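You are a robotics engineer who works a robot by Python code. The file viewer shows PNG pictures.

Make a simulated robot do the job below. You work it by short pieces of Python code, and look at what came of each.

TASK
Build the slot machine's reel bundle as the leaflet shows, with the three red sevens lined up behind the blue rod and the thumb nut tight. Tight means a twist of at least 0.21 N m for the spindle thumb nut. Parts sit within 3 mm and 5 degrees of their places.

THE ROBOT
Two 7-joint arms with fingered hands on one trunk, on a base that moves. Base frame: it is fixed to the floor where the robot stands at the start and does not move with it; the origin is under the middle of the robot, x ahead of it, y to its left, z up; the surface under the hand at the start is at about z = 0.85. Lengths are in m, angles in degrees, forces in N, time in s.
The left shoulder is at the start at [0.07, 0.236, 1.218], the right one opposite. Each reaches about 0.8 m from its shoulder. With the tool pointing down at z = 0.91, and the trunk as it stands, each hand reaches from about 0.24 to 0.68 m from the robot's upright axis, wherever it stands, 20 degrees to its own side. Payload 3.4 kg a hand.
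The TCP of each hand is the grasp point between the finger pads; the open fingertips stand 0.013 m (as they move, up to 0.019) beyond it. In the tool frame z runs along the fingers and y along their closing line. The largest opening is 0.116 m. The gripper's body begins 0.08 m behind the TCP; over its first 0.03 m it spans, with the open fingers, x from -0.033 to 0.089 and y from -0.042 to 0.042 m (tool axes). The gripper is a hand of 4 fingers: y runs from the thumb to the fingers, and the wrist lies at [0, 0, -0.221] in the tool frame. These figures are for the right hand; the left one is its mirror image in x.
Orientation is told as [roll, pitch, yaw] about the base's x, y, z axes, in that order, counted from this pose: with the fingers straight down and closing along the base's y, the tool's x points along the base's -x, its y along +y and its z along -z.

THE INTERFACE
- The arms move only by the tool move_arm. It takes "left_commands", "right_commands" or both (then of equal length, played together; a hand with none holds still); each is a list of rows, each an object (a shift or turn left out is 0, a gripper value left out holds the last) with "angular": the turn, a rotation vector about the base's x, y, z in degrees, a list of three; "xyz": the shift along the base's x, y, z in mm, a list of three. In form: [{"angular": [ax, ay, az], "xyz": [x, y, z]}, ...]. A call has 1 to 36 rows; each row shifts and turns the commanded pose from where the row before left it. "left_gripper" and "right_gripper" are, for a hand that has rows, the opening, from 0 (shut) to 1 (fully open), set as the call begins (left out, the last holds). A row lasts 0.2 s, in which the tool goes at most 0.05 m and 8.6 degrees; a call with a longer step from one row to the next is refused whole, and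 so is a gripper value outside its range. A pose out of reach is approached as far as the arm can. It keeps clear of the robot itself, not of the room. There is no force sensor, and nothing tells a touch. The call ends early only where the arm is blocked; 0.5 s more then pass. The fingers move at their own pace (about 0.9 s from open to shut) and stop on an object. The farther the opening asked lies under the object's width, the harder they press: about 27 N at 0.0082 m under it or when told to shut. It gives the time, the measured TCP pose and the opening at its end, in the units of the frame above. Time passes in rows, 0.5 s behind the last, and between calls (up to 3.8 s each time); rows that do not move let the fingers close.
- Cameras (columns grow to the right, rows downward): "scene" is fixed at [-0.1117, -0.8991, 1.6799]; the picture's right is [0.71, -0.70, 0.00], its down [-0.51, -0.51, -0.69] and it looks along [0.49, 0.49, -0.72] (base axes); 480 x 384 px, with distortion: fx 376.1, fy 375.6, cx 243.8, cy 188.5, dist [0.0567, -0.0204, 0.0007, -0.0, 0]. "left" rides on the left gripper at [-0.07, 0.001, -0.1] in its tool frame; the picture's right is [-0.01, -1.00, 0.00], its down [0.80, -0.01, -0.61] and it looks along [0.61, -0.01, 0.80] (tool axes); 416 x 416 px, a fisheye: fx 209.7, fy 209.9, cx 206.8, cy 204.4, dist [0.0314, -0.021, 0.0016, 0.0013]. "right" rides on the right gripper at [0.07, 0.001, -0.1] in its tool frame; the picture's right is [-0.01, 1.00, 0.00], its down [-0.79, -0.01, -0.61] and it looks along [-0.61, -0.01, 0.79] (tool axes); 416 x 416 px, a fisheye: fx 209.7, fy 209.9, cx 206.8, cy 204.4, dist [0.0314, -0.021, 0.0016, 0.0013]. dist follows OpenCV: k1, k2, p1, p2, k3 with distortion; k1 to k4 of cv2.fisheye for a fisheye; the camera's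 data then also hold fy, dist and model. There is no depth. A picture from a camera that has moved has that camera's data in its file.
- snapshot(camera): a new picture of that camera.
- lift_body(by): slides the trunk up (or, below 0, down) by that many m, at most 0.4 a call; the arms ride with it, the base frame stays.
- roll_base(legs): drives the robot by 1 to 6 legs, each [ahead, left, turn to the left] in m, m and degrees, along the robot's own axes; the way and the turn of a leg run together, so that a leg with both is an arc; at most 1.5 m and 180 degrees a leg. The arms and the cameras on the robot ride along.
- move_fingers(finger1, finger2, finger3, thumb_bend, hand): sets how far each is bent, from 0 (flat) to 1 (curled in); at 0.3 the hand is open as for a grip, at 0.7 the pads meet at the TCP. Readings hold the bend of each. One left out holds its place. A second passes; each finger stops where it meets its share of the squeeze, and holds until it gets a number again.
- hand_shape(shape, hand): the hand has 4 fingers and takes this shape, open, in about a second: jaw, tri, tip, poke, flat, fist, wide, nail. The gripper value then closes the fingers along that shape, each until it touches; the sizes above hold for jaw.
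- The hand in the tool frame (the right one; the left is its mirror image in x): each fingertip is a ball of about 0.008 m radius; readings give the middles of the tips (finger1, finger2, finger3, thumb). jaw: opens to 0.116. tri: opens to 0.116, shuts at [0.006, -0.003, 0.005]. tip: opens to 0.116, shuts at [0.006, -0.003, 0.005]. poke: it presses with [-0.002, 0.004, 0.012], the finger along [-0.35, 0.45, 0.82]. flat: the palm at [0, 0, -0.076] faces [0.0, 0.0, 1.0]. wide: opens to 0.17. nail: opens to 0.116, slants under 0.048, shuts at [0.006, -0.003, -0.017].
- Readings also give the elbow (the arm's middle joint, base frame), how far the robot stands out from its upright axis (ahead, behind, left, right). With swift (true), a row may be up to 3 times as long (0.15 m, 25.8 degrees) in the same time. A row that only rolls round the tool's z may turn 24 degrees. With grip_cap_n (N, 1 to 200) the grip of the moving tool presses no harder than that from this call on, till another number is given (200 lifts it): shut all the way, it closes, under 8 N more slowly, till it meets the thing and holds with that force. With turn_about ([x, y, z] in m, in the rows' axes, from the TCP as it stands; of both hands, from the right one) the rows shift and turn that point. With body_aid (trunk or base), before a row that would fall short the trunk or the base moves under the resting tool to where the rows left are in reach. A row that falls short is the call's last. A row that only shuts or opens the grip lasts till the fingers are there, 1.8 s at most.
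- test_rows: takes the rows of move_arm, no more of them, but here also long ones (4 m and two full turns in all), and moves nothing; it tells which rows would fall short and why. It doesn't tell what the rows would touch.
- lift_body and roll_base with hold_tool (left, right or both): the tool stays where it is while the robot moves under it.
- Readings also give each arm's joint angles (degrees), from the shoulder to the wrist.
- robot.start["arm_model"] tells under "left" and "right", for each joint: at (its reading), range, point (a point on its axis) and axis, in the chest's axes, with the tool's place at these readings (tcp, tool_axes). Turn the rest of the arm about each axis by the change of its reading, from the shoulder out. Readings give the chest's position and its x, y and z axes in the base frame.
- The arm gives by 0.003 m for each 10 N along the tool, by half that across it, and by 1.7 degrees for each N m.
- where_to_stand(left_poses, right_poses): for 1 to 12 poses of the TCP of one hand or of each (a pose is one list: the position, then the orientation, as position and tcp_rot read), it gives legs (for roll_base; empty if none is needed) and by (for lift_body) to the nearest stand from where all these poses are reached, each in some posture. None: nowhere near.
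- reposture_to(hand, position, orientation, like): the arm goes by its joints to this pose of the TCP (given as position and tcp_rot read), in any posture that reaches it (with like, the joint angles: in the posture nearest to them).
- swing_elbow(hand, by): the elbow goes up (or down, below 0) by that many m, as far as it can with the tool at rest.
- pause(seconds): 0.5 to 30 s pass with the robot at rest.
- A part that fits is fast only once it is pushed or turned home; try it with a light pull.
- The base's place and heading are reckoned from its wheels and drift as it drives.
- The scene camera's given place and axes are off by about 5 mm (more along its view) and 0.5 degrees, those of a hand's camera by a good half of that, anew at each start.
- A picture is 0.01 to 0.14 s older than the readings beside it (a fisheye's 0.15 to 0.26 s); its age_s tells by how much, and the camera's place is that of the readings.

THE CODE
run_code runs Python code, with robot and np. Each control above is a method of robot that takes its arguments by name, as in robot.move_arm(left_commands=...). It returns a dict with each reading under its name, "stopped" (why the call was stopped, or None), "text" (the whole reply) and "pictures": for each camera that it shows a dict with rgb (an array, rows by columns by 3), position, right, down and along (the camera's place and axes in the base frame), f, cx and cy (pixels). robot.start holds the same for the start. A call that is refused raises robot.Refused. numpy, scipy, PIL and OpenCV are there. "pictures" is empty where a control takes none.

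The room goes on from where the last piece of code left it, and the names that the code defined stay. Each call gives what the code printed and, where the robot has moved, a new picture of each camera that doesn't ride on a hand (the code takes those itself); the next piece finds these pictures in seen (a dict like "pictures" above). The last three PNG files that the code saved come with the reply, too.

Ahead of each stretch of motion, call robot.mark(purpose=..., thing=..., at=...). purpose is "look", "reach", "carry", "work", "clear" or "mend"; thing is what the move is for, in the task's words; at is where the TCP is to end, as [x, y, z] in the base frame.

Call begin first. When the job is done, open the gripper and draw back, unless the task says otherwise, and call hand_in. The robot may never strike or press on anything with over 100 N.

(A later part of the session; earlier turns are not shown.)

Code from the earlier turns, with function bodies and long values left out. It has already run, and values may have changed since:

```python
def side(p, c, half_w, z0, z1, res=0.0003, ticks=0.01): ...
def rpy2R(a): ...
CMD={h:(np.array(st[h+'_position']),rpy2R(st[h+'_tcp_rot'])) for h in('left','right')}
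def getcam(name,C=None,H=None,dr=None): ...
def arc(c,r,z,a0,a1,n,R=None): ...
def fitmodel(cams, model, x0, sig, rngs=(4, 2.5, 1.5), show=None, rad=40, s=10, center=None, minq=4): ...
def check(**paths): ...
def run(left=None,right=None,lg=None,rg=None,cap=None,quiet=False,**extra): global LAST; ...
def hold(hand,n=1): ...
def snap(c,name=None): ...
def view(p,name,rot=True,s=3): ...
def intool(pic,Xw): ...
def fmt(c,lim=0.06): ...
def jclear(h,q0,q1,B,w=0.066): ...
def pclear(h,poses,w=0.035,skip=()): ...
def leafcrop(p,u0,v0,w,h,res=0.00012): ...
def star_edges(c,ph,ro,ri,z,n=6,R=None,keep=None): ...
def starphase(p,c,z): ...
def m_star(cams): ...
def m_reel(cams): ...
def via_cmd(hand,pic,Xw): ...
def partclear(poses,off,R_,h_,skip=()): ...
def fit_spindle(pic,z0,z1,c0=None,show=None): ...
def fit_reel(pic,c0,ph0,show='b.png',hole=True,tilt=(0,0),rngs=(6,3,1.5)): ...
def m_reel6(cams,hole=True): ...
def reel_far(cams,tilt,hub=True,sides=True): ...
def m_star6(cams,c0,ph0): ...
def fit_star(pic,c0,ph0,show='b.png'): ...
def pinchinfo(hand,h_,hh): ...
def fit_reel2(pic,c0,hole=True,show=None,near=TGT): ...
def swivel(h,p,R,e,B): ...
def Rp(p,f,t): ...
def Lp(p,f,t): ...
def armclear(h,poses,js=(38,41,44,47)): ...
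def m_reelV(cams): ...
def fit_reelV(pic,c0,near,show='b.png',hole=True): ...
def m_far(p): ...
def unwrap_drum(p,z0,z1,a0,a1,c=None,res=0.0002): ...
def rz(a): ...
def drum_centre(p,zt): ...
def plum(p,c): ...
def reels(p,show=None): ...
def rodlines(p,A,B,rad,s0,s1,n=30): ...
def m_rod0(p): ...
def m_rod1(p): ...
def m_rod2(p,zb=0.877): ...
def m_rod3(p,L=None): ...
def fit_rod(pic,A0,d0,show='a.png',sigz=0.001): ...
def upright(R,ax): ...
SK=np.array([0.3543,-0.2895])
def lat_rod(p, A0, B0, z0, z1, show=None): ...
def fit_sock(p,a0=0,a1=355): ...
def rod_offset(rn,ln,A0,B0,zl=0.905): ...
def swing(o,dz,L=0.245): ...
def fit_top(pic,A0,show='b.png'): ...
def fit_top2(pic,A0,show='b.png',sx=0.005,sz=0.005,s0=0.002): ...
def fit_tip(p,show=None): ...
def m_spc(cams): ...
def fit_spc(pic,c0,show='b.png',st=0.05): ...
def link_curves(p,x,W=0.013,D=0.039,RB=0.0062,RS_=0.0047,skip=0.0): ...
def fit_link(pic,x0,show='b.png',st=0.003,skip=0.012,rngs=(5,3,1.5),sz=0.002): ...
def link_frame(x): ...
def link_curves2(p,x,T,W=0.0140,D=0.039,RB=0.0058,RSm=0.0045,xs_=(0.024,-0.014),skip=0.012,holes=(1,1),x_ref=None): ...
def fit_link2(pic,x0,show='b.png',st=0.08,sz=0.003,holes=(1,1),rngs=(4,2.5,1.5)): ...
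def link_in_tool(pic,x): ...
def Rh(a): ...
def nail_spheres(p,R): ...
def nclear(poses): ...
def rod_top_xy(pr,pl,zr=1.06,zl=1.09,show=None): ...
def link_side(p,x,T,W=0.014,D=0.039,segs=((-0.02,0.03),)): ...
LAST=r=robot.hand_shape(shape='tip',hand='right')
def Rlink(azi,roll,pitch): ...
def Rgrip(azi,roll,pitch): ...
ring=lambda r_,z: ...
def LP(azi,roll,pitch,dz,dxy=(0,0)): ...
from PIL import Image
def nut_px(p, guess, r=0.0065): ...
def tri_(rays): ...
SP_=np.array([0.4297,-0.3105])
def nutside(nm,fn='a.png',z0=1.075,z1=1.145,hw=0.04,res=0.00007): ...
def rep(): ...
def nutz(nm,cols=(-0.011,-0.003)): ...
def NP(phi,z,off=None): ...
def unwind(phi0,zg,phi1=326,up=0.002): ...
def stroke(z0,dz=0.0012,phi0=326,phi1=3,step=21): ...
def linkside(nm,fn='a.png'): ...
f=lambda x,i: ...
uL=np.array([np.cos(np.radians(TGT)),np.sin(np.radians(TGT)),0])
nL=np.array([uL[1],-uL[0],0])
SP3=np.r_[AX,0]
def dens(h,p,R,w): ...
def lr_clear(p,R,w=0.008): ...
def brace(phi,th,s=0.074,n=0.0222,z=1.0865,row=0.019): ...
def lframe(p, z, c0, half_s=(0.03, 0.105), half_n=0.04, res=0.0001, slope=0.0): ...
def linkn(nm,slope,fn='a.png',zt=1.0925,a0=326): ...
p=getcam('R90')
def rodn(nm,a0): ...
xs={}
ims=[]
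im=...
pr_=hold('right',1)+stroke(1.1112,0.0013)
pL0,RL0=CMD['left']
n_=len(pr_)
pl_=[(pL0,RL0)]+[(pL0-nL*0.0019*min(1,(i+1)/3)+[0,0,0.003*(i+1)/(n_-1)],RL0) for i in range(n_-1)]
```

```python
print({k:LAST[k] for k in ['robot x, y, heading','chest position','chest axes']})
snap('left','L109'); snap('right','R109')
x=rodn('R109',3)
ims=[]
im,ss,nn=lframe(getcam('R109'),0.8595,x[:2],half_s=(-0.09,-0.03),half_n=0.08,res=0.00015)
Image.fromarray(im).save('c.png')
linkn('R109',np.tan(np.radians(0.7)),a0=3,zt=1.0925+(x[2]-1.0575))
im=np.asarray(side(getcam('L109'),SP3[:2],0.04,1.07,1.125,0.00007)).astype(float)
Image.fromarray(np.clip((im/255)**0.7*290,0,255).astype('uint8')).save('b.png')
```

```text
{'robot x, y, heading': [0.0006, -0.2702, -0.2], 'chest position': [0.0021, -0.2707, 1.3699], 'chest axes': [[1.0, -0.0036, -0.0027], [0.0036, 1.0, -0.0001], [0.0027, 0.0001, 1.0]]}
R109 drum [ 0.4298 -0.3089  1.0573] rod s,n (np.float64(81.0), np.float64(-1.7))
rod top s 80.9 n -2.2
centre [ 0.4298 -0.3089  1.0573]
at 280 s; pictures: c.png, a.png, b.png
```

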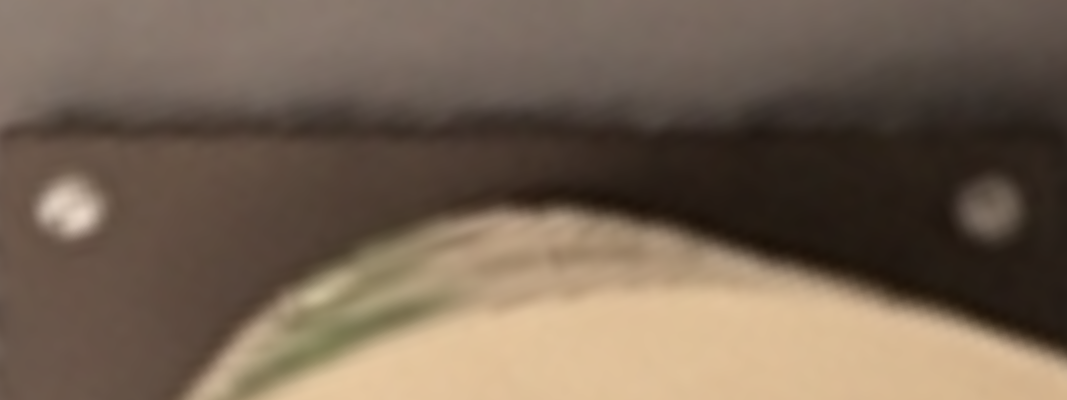

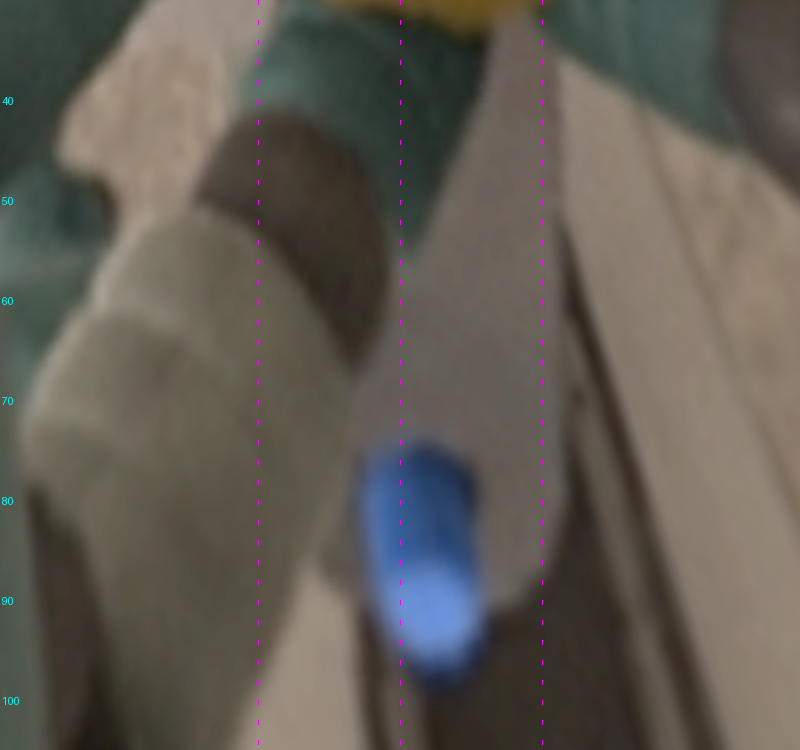

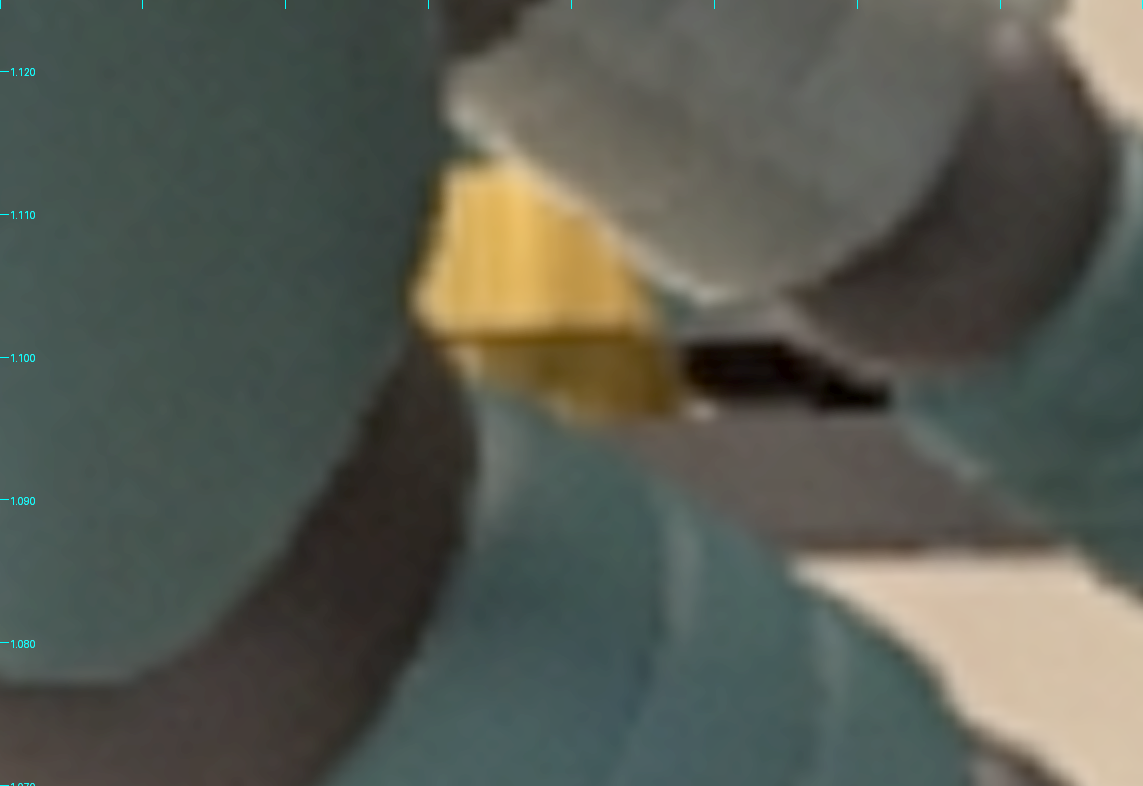

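```python
AX=np.array([0.4298,-0.3090])
pr_=unwind(3,1.1115,up=0.002)
pr_[0]=NP(3,1.1118); pr_[1]=NP(3,1.1132)
pr_.append(pr_[-1])
pL0,RL0=CMD['left']; n_=len(pr_)
pl_=[(pL0+nL*0.0018*min(1,(i+1)/6)+[0,0,0.001*min(1,(i+1)/6)],RL0) for i in range(n_)]
print(check(left=pl_,right=pr_))
run(left=pl_,right=pr_,rg=0.30,cap=200)
snap('left','L110'); snap('right','R110')
x=rodn('R110',326)
linkn('R110',np.tan(np.radians(1)),a0=326,zt=1.0925+(x[2]-1.0575))
print(intool('R110',x))
side(getcam('L110'),SP3[:2]+uL[:2]*0.05+nL[:2]*0.014,0.06,1.06,1.12,0.0001).save('b.png')
view(getcam('R110'),'c.png')
rep();print(LAST['left_position'],LAST['left_tcp_rot'],LAST['left_fingertips']);print({k:LAST[k] for k in ['robot x, y, heading','chest position']})
```

```text
every row is in reach
left rows 18 err mm [-2.1  1.  -0.1] deg [ 0.1  0.  -0.3] open 0.0 q [57.8, 61.6, -92.1, 129.1, 65.7, -22.3, -99.1] chest z 1.3752
right rows 18 err mm [ 1.2 -0.5 -1.2] deg [-0.1  0.3  0. ] open 0.0358 q [92.5, 24.3, -99.9, 101.0, 90.8, -80.9, -159.7] chest z 1.3752
R110 drum [ 0.4301 -0.3095  1.0552] rod s,n (np.float64(82.5), np.float64(-1.7))
rod top s 79.5 n -2.2
centre [ 0.4301 -0.3095  1.0552]
[ 0.0007 -0.0003  0.0555]
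[0.4305, -0.3099, 1.1103] [0.2, -0.2, 146.0] 0.0358 [[0.0195, 0.0258, 0.0034], [-0.0182, 0.0259, 0.0039], [-0.0194, -0.0247, 0.0049], [0.0184, -0.0255, 0.0047]] [92.5, 24.3, -99.9, 101.0, 90.8, -80.9, -159.7] None
[0.3639, -0.2525, 1.0776] [0.0, 54.9, 104.7] [[-0.0195, 0.0077, 0.004], [0.019, 0.0049, 0.0053], [0.019, -0.0046, 0.0053], [-0.0189, -0.0027, 0.0031]]
{'robot x, y, heading': [0.0006, -0.2702, -0.2], 'chest position': [0.0022, -0.2698, 1.3752]}
at 284 s; pictures: scene, a.png, b.png, c.png
```

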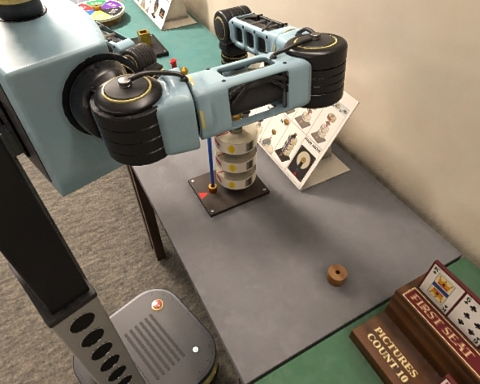

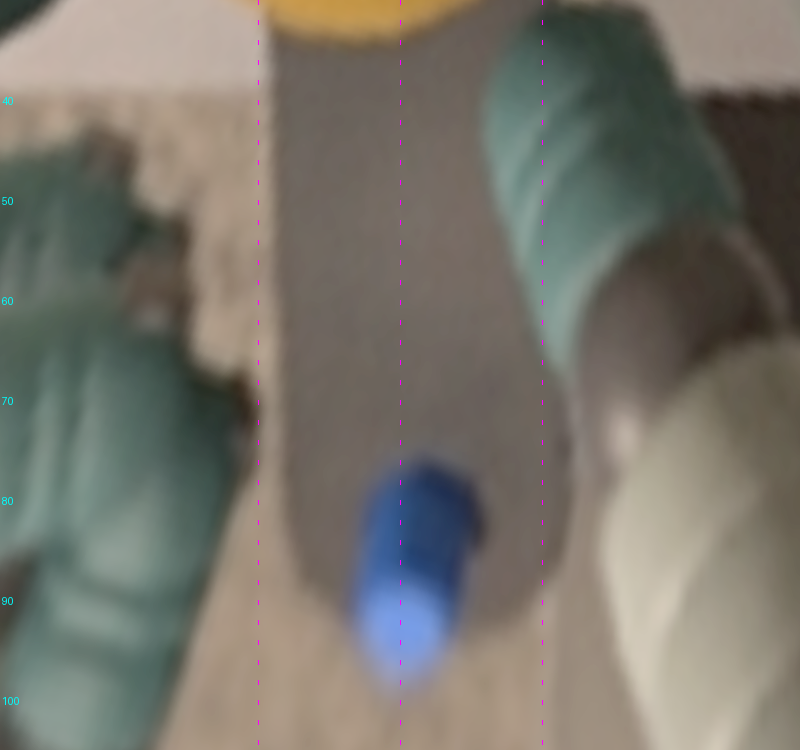

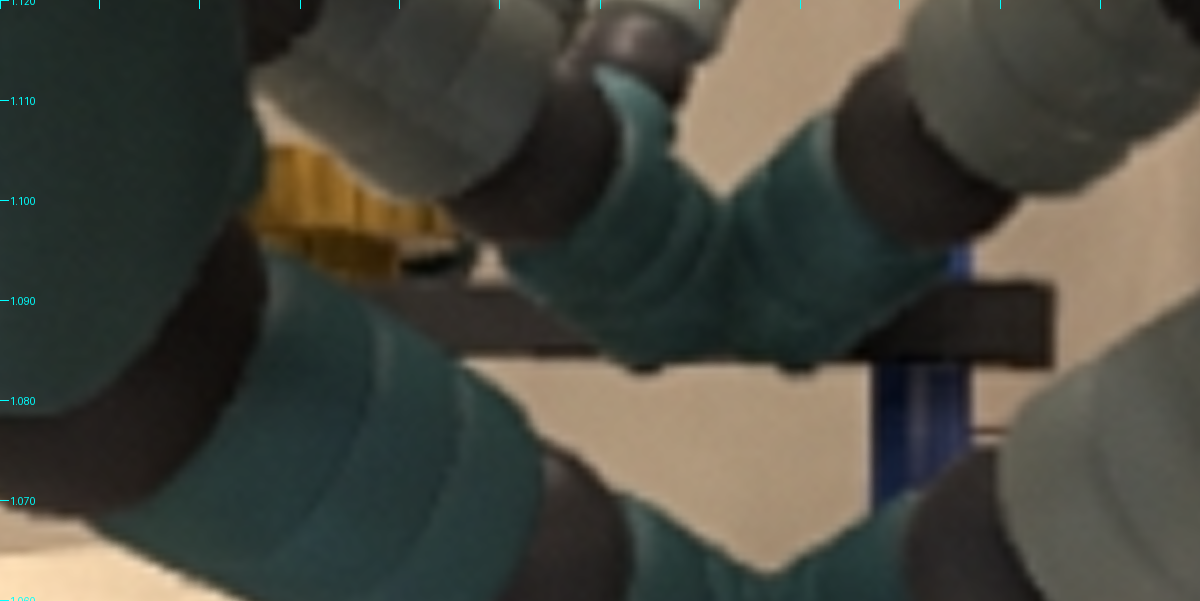

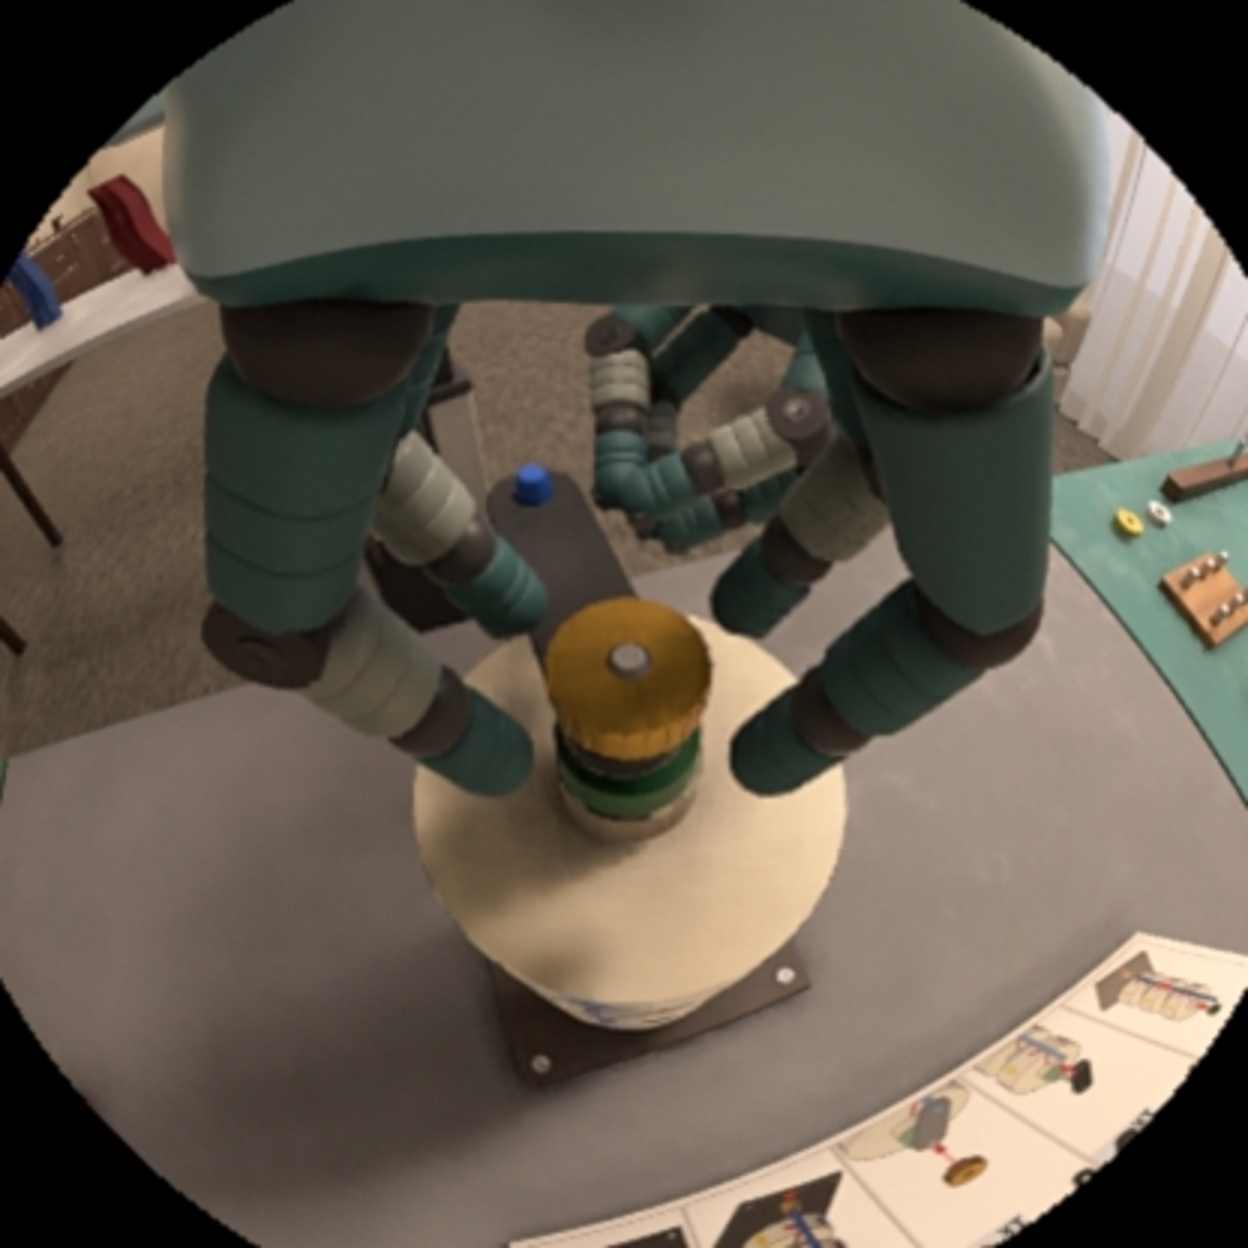

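```python
def yawerr():
    Rm=rpy2R(LAST['right_tcp_rot']); Rc=CMD['right'][1]
    from scipy.spatial.transform import Rotation as Rot_
    return np.degrees(Rot_.from_matrix(Rm@Rc.T).as_rotvec())
def twist():
    t=np.array(LAST['right_fingertips']); return round(((t[0,1]+t[3,1])-(t[1,1]+t[2,1]))/2*1e3,1)
def st(): print('yaw err',np.round(yawerr(),2),'pair shift',twist(),'tips y',[round(v[1]*1e3,1) for v in LAST['right_fingertips']],'j7',LAST['right_joint angles'][6],LAST['right_position'],LAST['stopped'])
ZG=1.1102
run(right=[NP(326,ZG),NP(326,ZG)],rg=0.06,cap=16,quiet=True); st()
run(right=[NP(f_,ZG-0.0002*(326-f_)/40) for f_ in (318,305,292,286)],quiet=True); st()
snap('left','L111'); snap('right','R111')
x=rodn('R111',286)
linkn('R111',np.tan(np.radians(0.7)),a0=286,zt=1.0925+(x[2]-1.0575))
side(getcam('L111'),SP3[:2]+uL[:2]*0.05+nL[:2]*0.014,0.06,1.06,1.12,0.0001).save('b.png')
view(getcam('R111'),'c.png')
```

```text
yaw err [-0.08  0.06 -0.2 ] pair shift 0.3 tips y [12.0, 12.7, -12.3, -11.0] j7 -159.7 [0.4299, -0.3099, 1.1099] None
yaw err [ 0.07  0.12 -0.2 ] pair shift 0.9 tips y [8.7, 10.5, -9.1, -5.5] j7 -119.5 [0.4307, -0.311, 1.1081] None
R111 drum [ 0.4301 -0.3092  1.0564] rod s,n None
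centre [ 0.4301 -0.3092  1.0564]
at 286 s; pictures: scene, a.png, b.png, c.png
```

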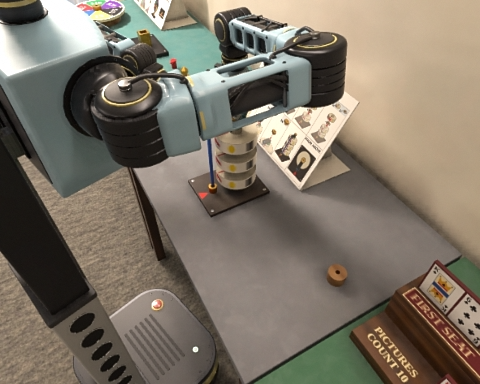

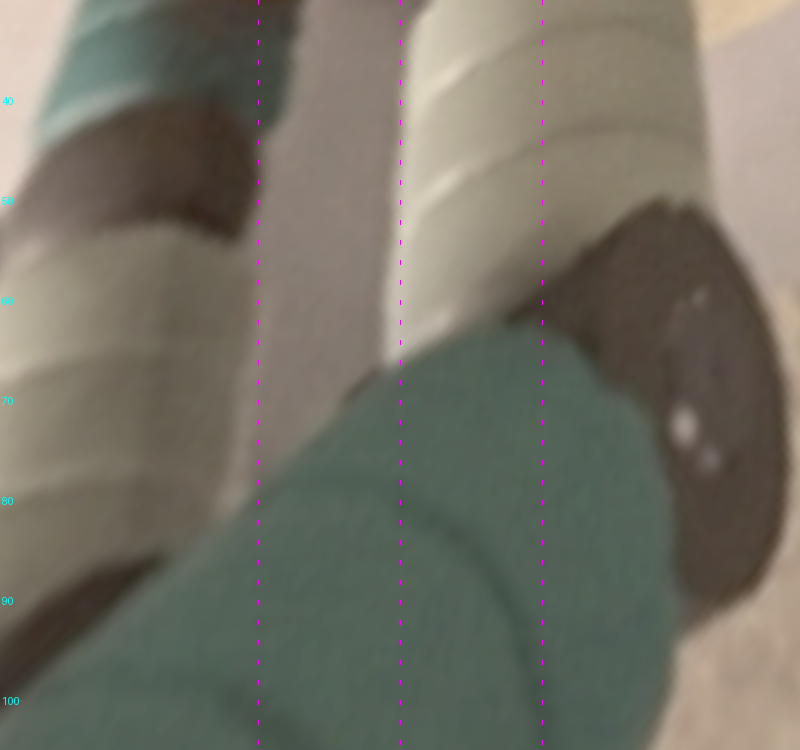

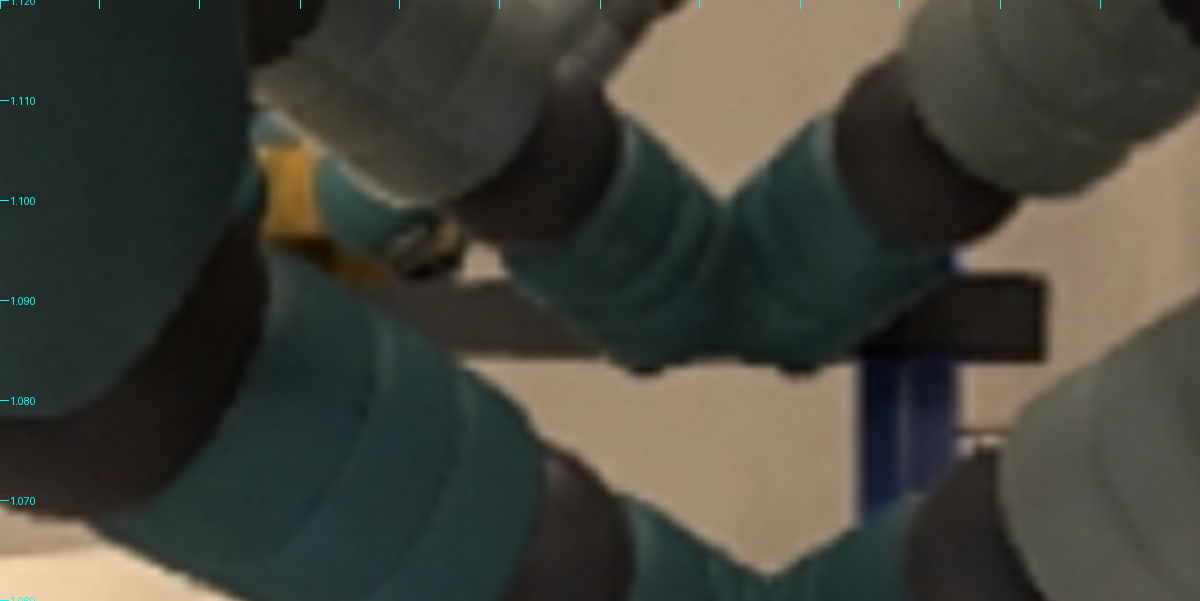

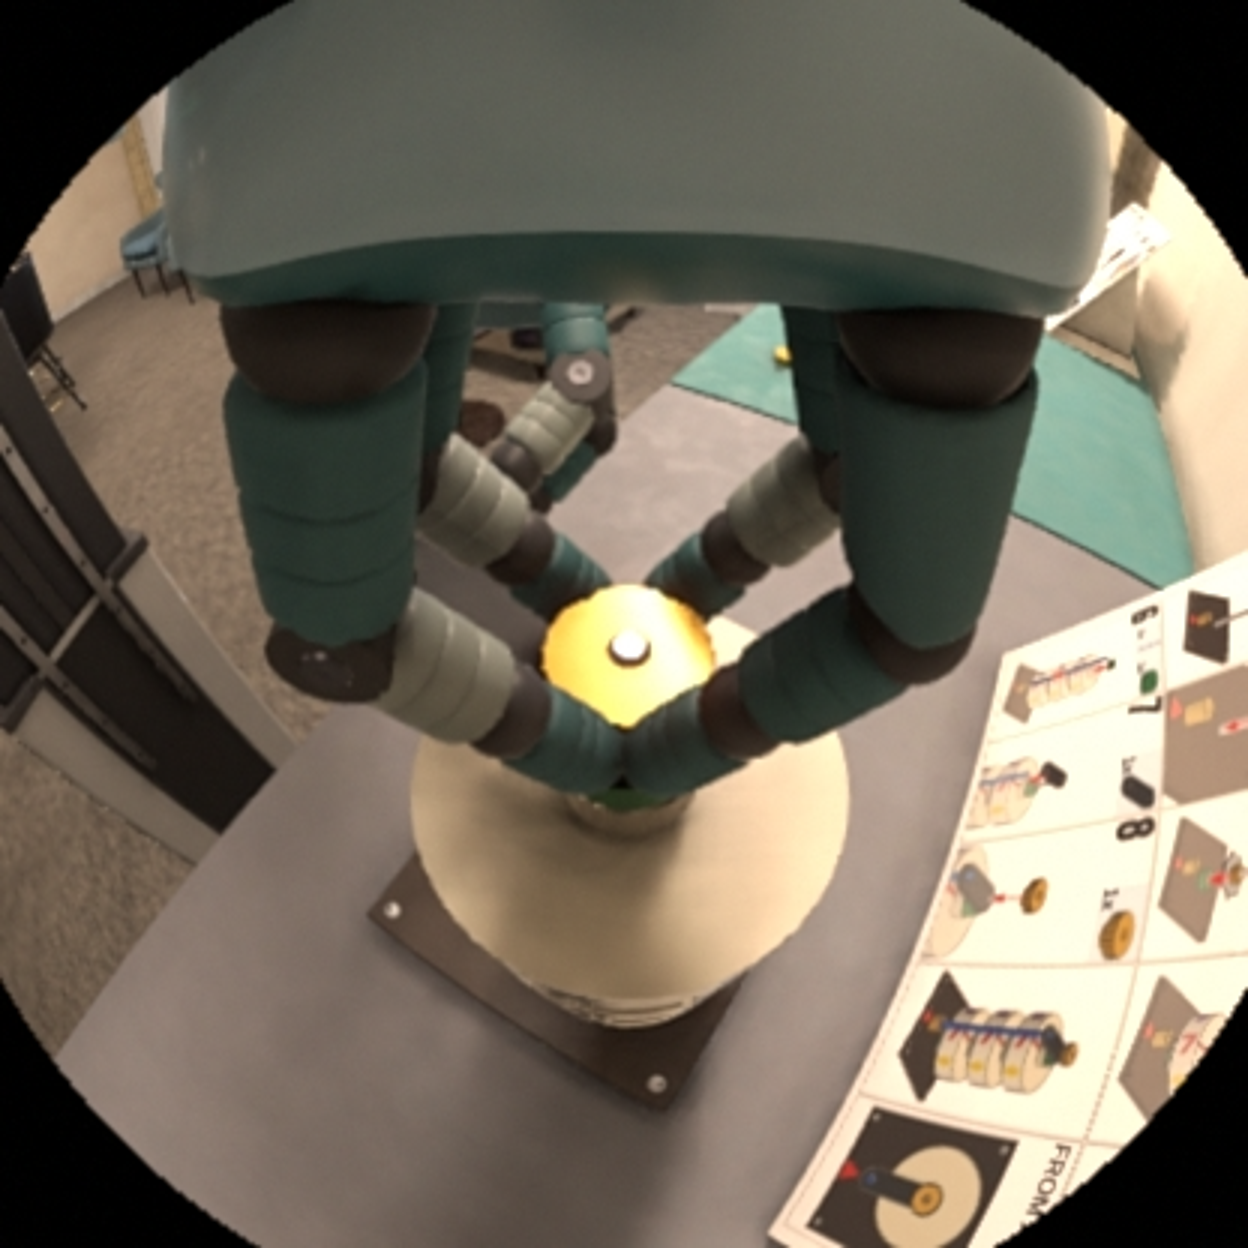

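```python
run(right=[NP(f_,ZG-0.0002*(326-f_)/40) for f_ in (278,265,252,246)],quiet=True); st()
snap('left','L112'); snap('right','R112')
side(getcam('L112'),SP3[:2]+uL[:2]*0.05+nL[:2]*0.014,0.06,1.06,1.12,0.0001).save('b.png')
view(getcam('R112'),'c.png')
print(LAST['left_position'],LAST['left_tcp_rot'],LAST['left_fingertips'])
```

```text
yaw err [-0.09  0.04 -0.  ] pair shift 1.2 tips y [9.2, 10.5, -9.1, -5.5] j7 -79.6 [0.4305, -0.3111, 1.1081] None
[0.3641, -0.2541, 1.0772] [-0.2, 54.7, 104.6] [[-0.0195, 0.0077, 0.004], [0.019, 0.0049, 0.0053], [0.019, -0.0046, 0.0053], [-0.0189, -0.0027, 0.0031]]
at 288 s; pictures: scene, b.png, c.png
```

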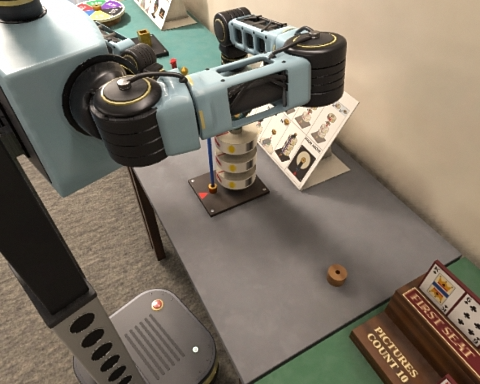

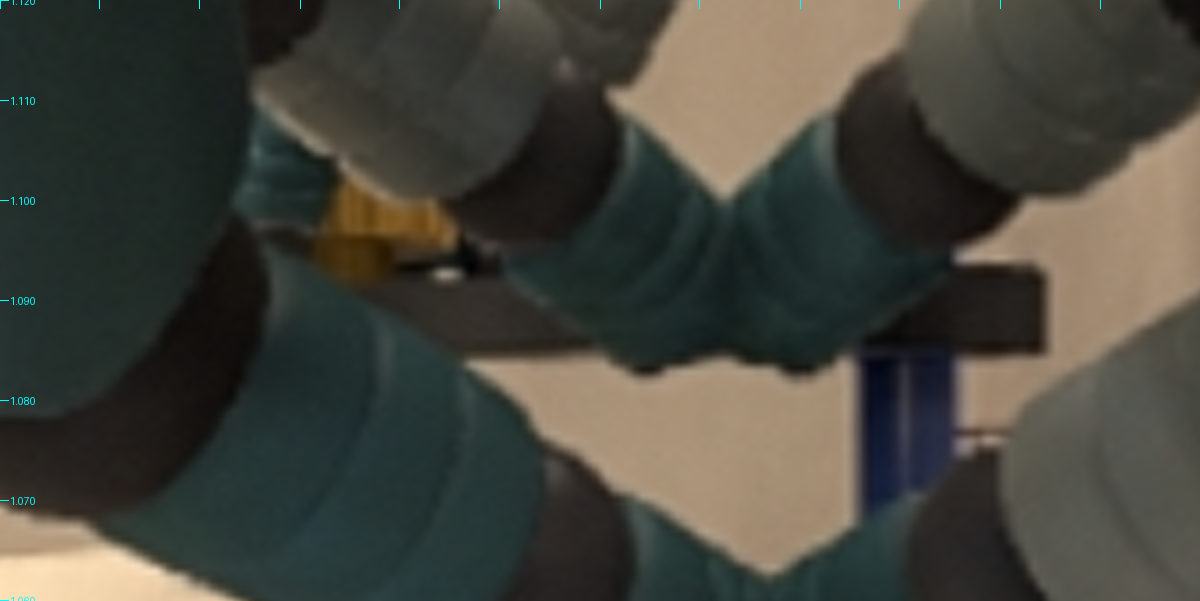

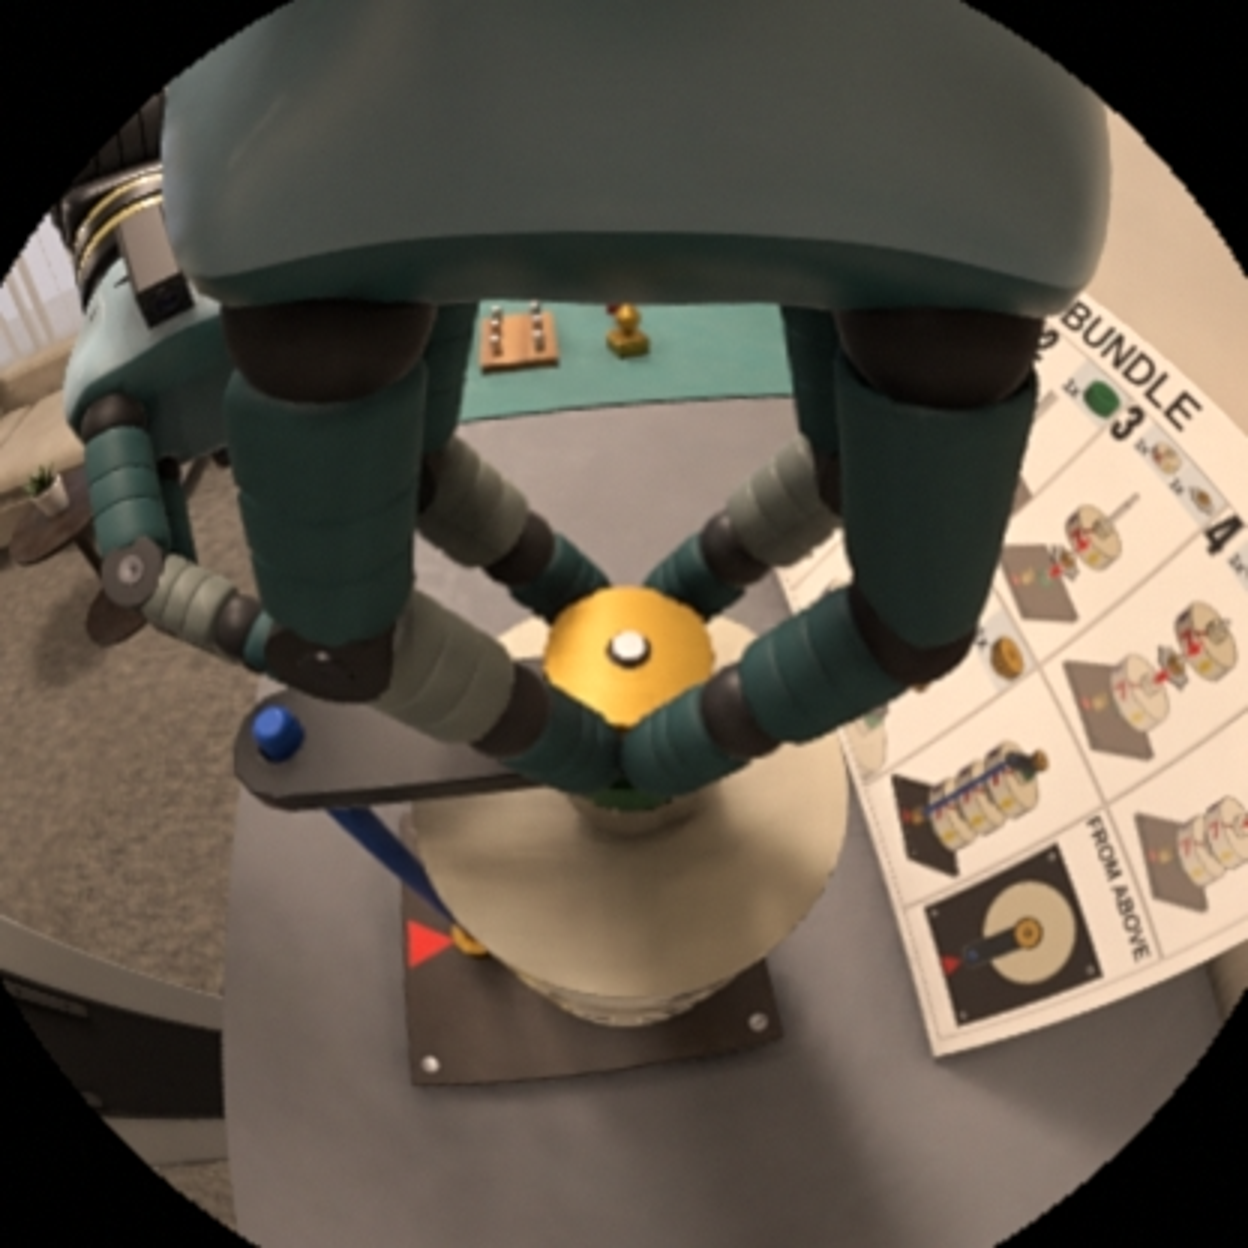

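```python
run(right=[NP(f_,ZG-0.0002*(326-f_)/40) for f_ in (238,225,212,206)],quiet=True); st()
snap('left','L113'); snap('right','R113')
side(getcam('L113'),SP3[:2]+uL[:2]*0.05+nL[:2]*0.014,0.06,1.06,1.12,0.0001).save('b.png')
view(getcam('R113'),'c.png')
print(LAST['left_position'],LAST['left_tcp_rot'],LAST['left_fingertips'])
```

```text
yaw err [-0.13  0.05  0.  ] pair shift 1.0 tips y [9.0, 10.5, -9.1, -5.5] j7 -39.7 [0.4302, -0.3107, 1.108] None
[0.3641, -0.2539, 1.0774] [-0.2, 54.8, 104.6] [[-0.0195, 0.0077, 0.004], [0.019, 0.0049, 0.0053], [0.019, -0.0046, 0.0053], [-0.0189, -0.0027, 0.0031]]
at 289 s; pictures: scene, b.png, c.png
```

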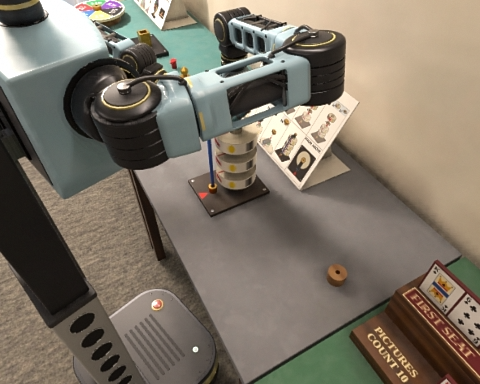

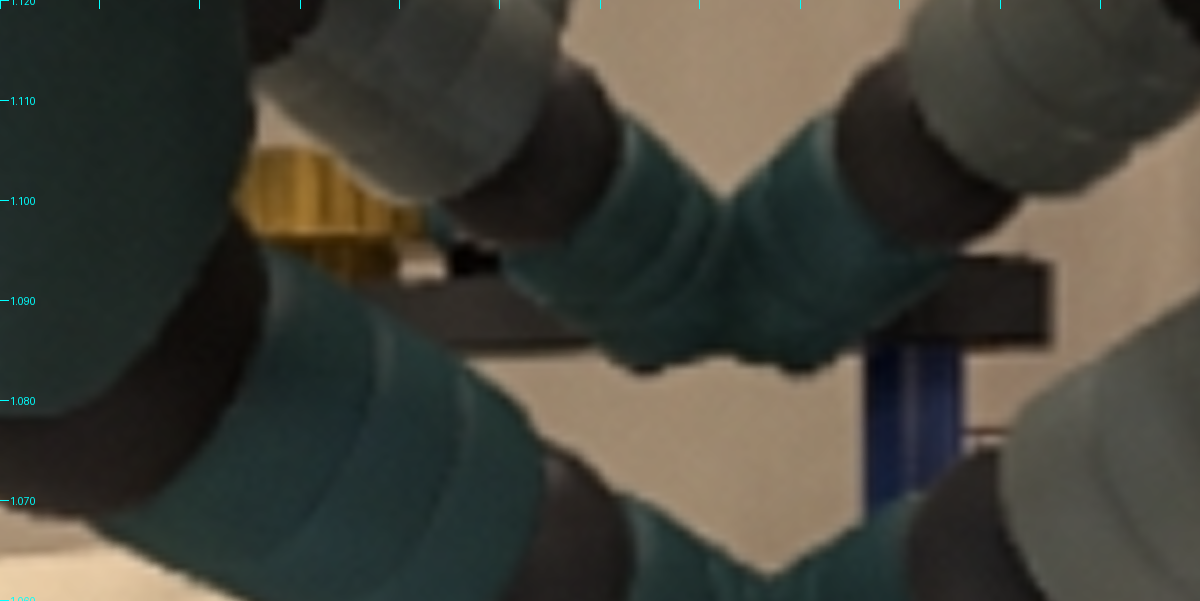

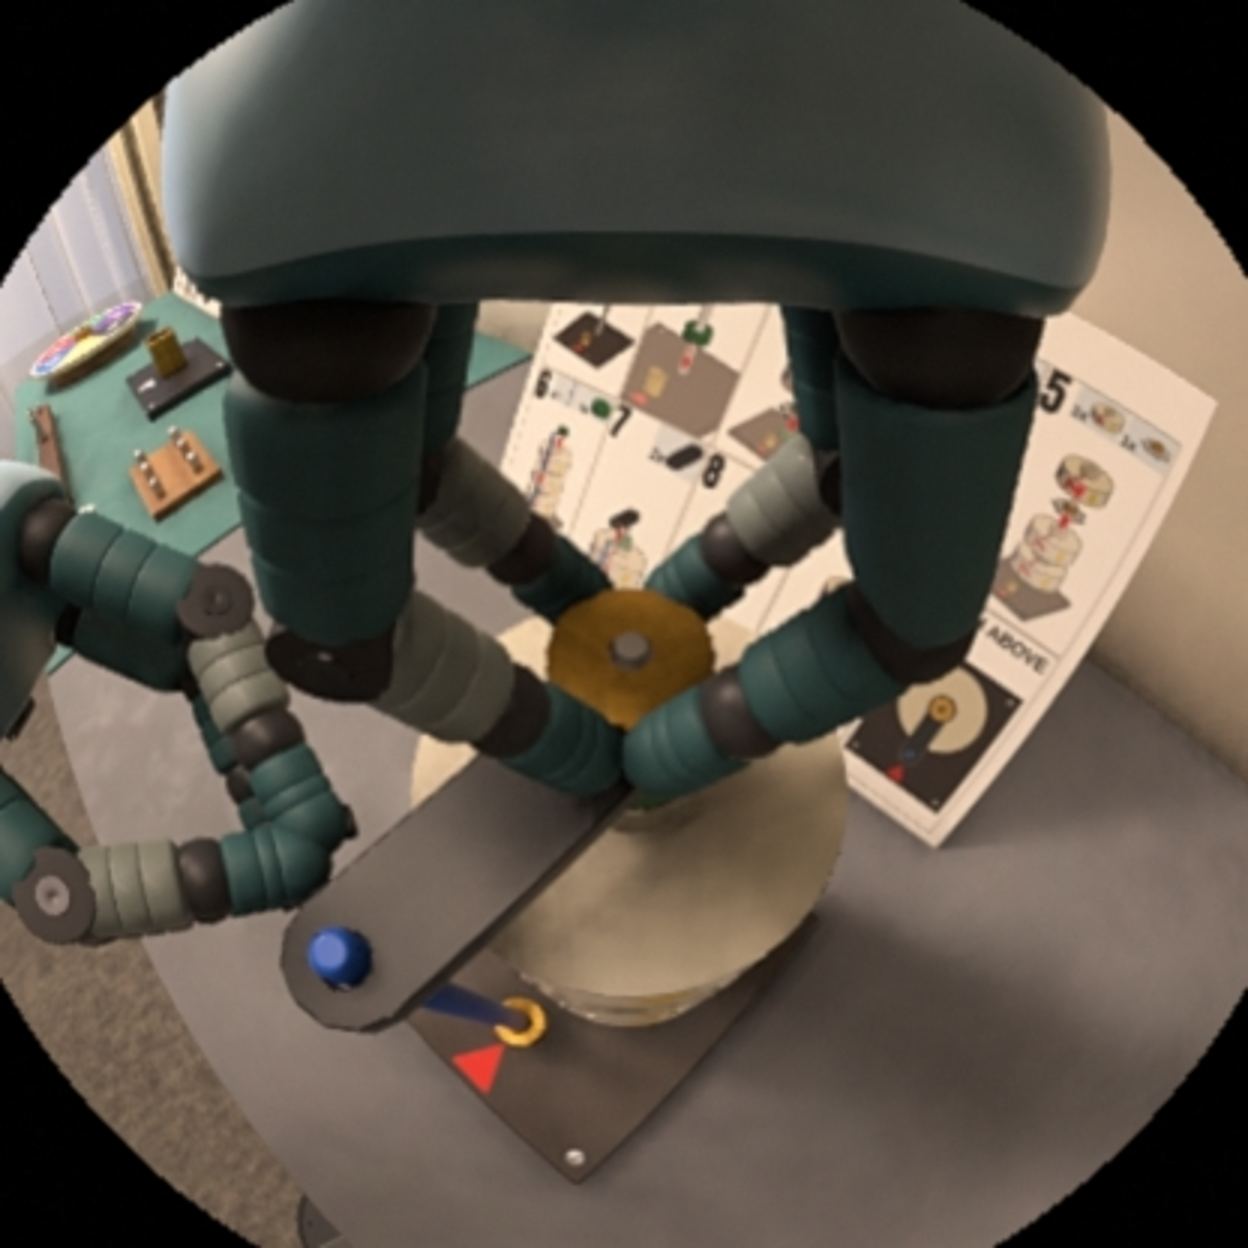

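```python
run(right=[NP(f_,ZG-0.0002*(326-f_)/40) for f_ in (198,185,172,166)],quiet=True); st()
snap('left','L114'); snap('right','R114')
side(getcam('L114'),SP3[:2]+uL[:2]*0.05+nL[:2]*0.014,0.06,1.06,1.12,0.0001).save('b.png')
view(getcam('R114'),'c.png')
print(LAST['left_position'],LAST['left_tcp_rot'],LAST['left_fingertips'])
```

```text
yaw err [-0.12  0.34  0.1 ] pair shift 0.8 tips y [9.0, 10.0, -9.1, -6.4] j7 -0.1 [0.43, -0.309, 1.107] None
[0.3645, -0.2524, 1.0792] [-0.2, 54.8, 104.6] [[-0.0195, 0.0077, 0.004], [0.019, 0.0049, 0.0053], [0.019, -0.0046, 0.0053], [-0.0189, -0.0027, 0.0031]]
at 290 s; pictures: scene, b.png, c.png
```

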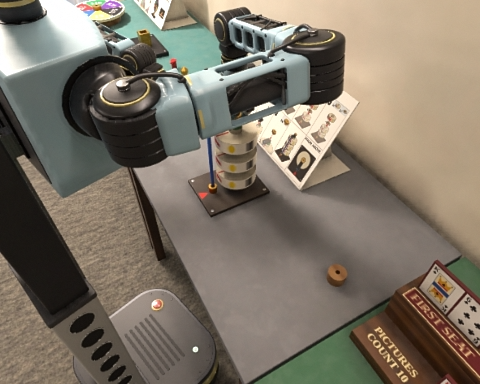

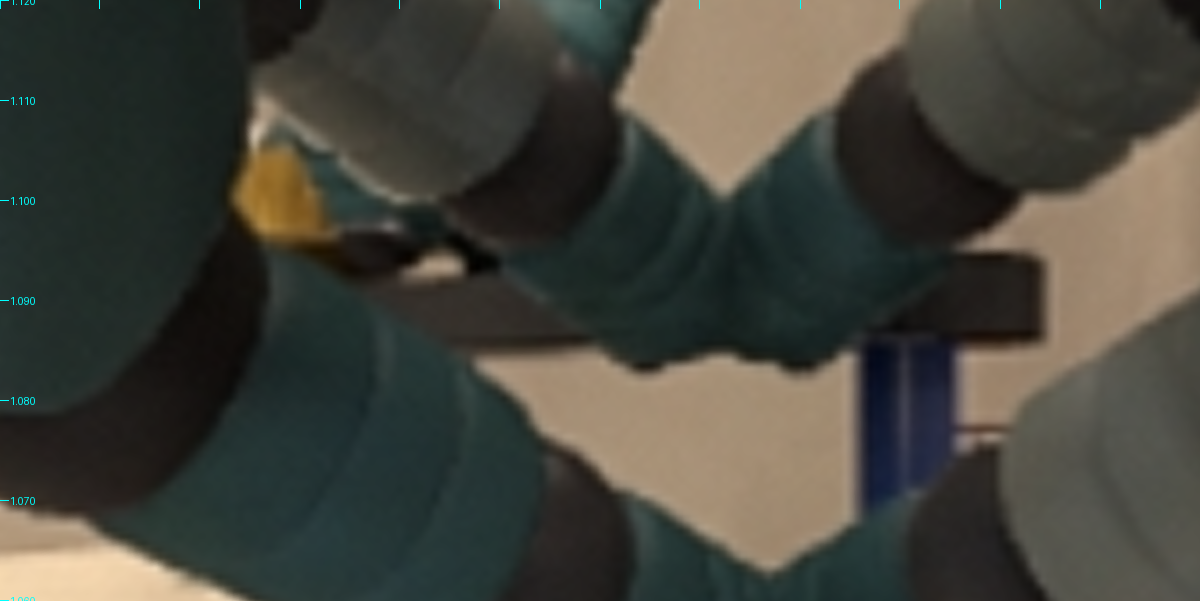

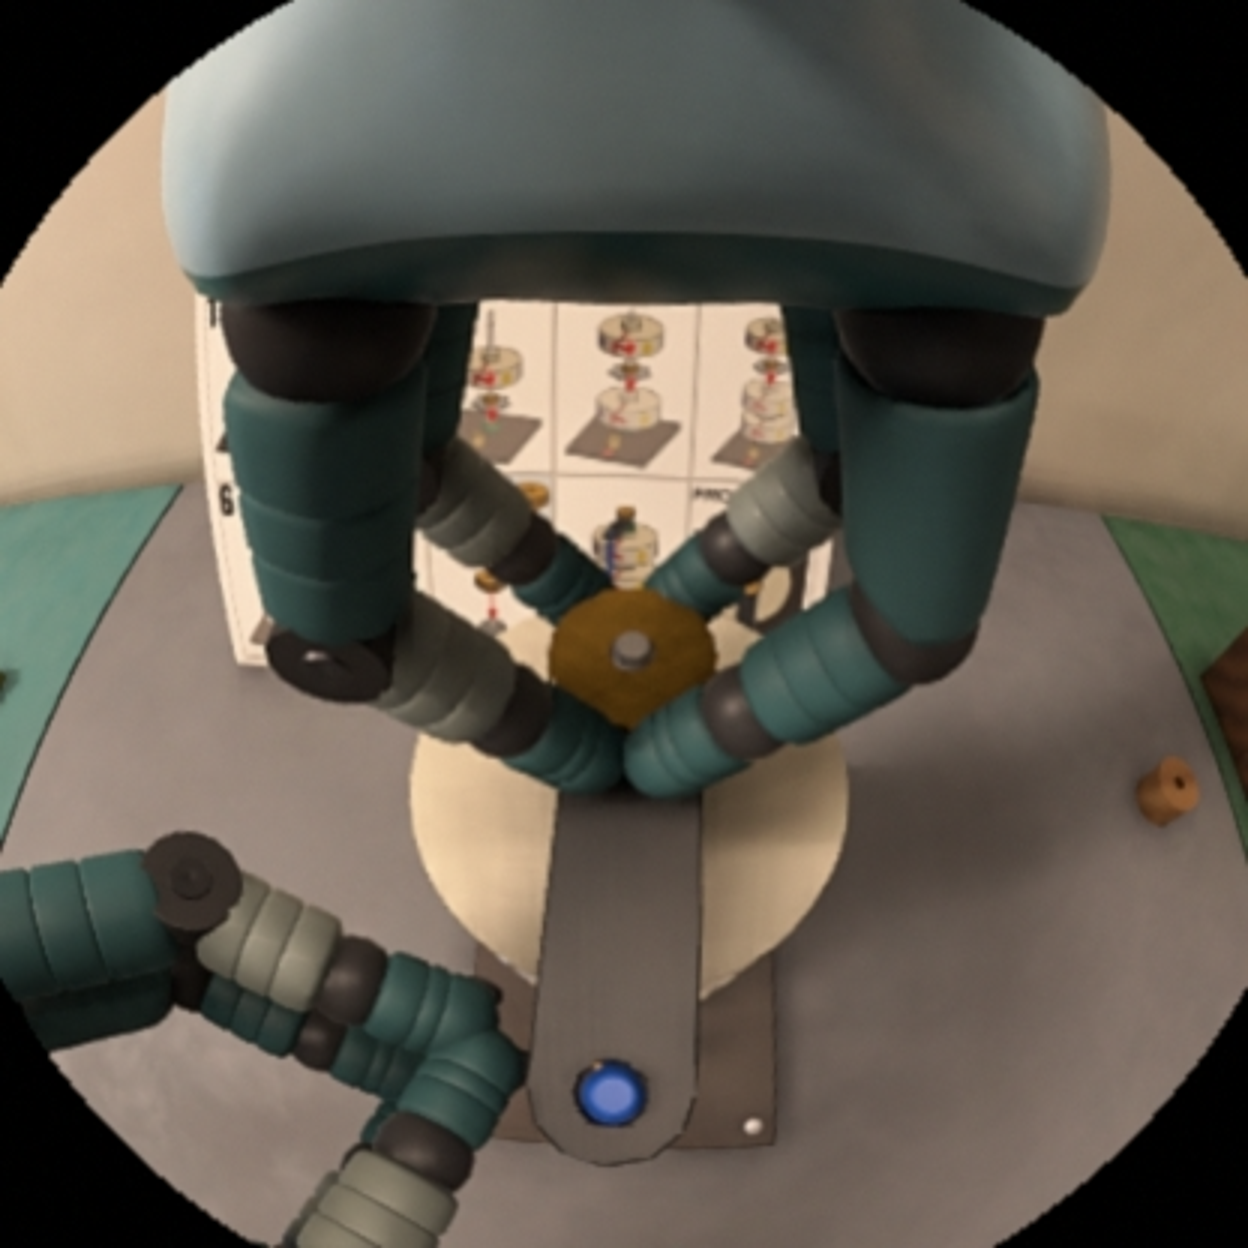

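```python
p=getcam('R114')
ff=lambda x,i:[arc([x[0],x[1],x[2]],0.0591,0,166+22,166+85,20),arc([x[0],x[1],x[2]],0.0591,0,166-85,166-22,20)]
x=fitmodel([p],ff,[SP_[0],SP_[1],1.0575],[0.003,0.003,0.001],rad=90,s=5)[0]; print(x)
from PIL import ImageDraw
def guide(im,res=0.0001,hn=0.04,ns=(-0.0142,0,0.0142),s0=0.03):
    o=Image.fromarray(np.clip((im/255.)**0.8*275,0,255).astype('uint8')); d=ImageDraw.Draw(o)
    for n_ in ns:
        j=int((hn-n_)/res)
        for i in range(0,im.shape[0],20): d.line([(j,i),(j,i+4)],fill=(255,0,255))
    for s_ in np.arange(0.04,0.101,0.01): d.text((2,int((s_-s0)/res)-5),'%d'%round(s_*1e3),fill=(0,255,255))
    return o
im,ss,nn=lframe(p,1.0925,x[:2]); guide(im).save('a.png')
im,ss,nn=lframe(p,0.8595,x[:2],half_s=(0.03,0.14),half_n=0.09,res=0.0002); Image.fromarray(im).save('b.png')
```

```text
[ 0.4307 -0.3096  1.0572]
at 290 s; pictures: a.png, b.png
```

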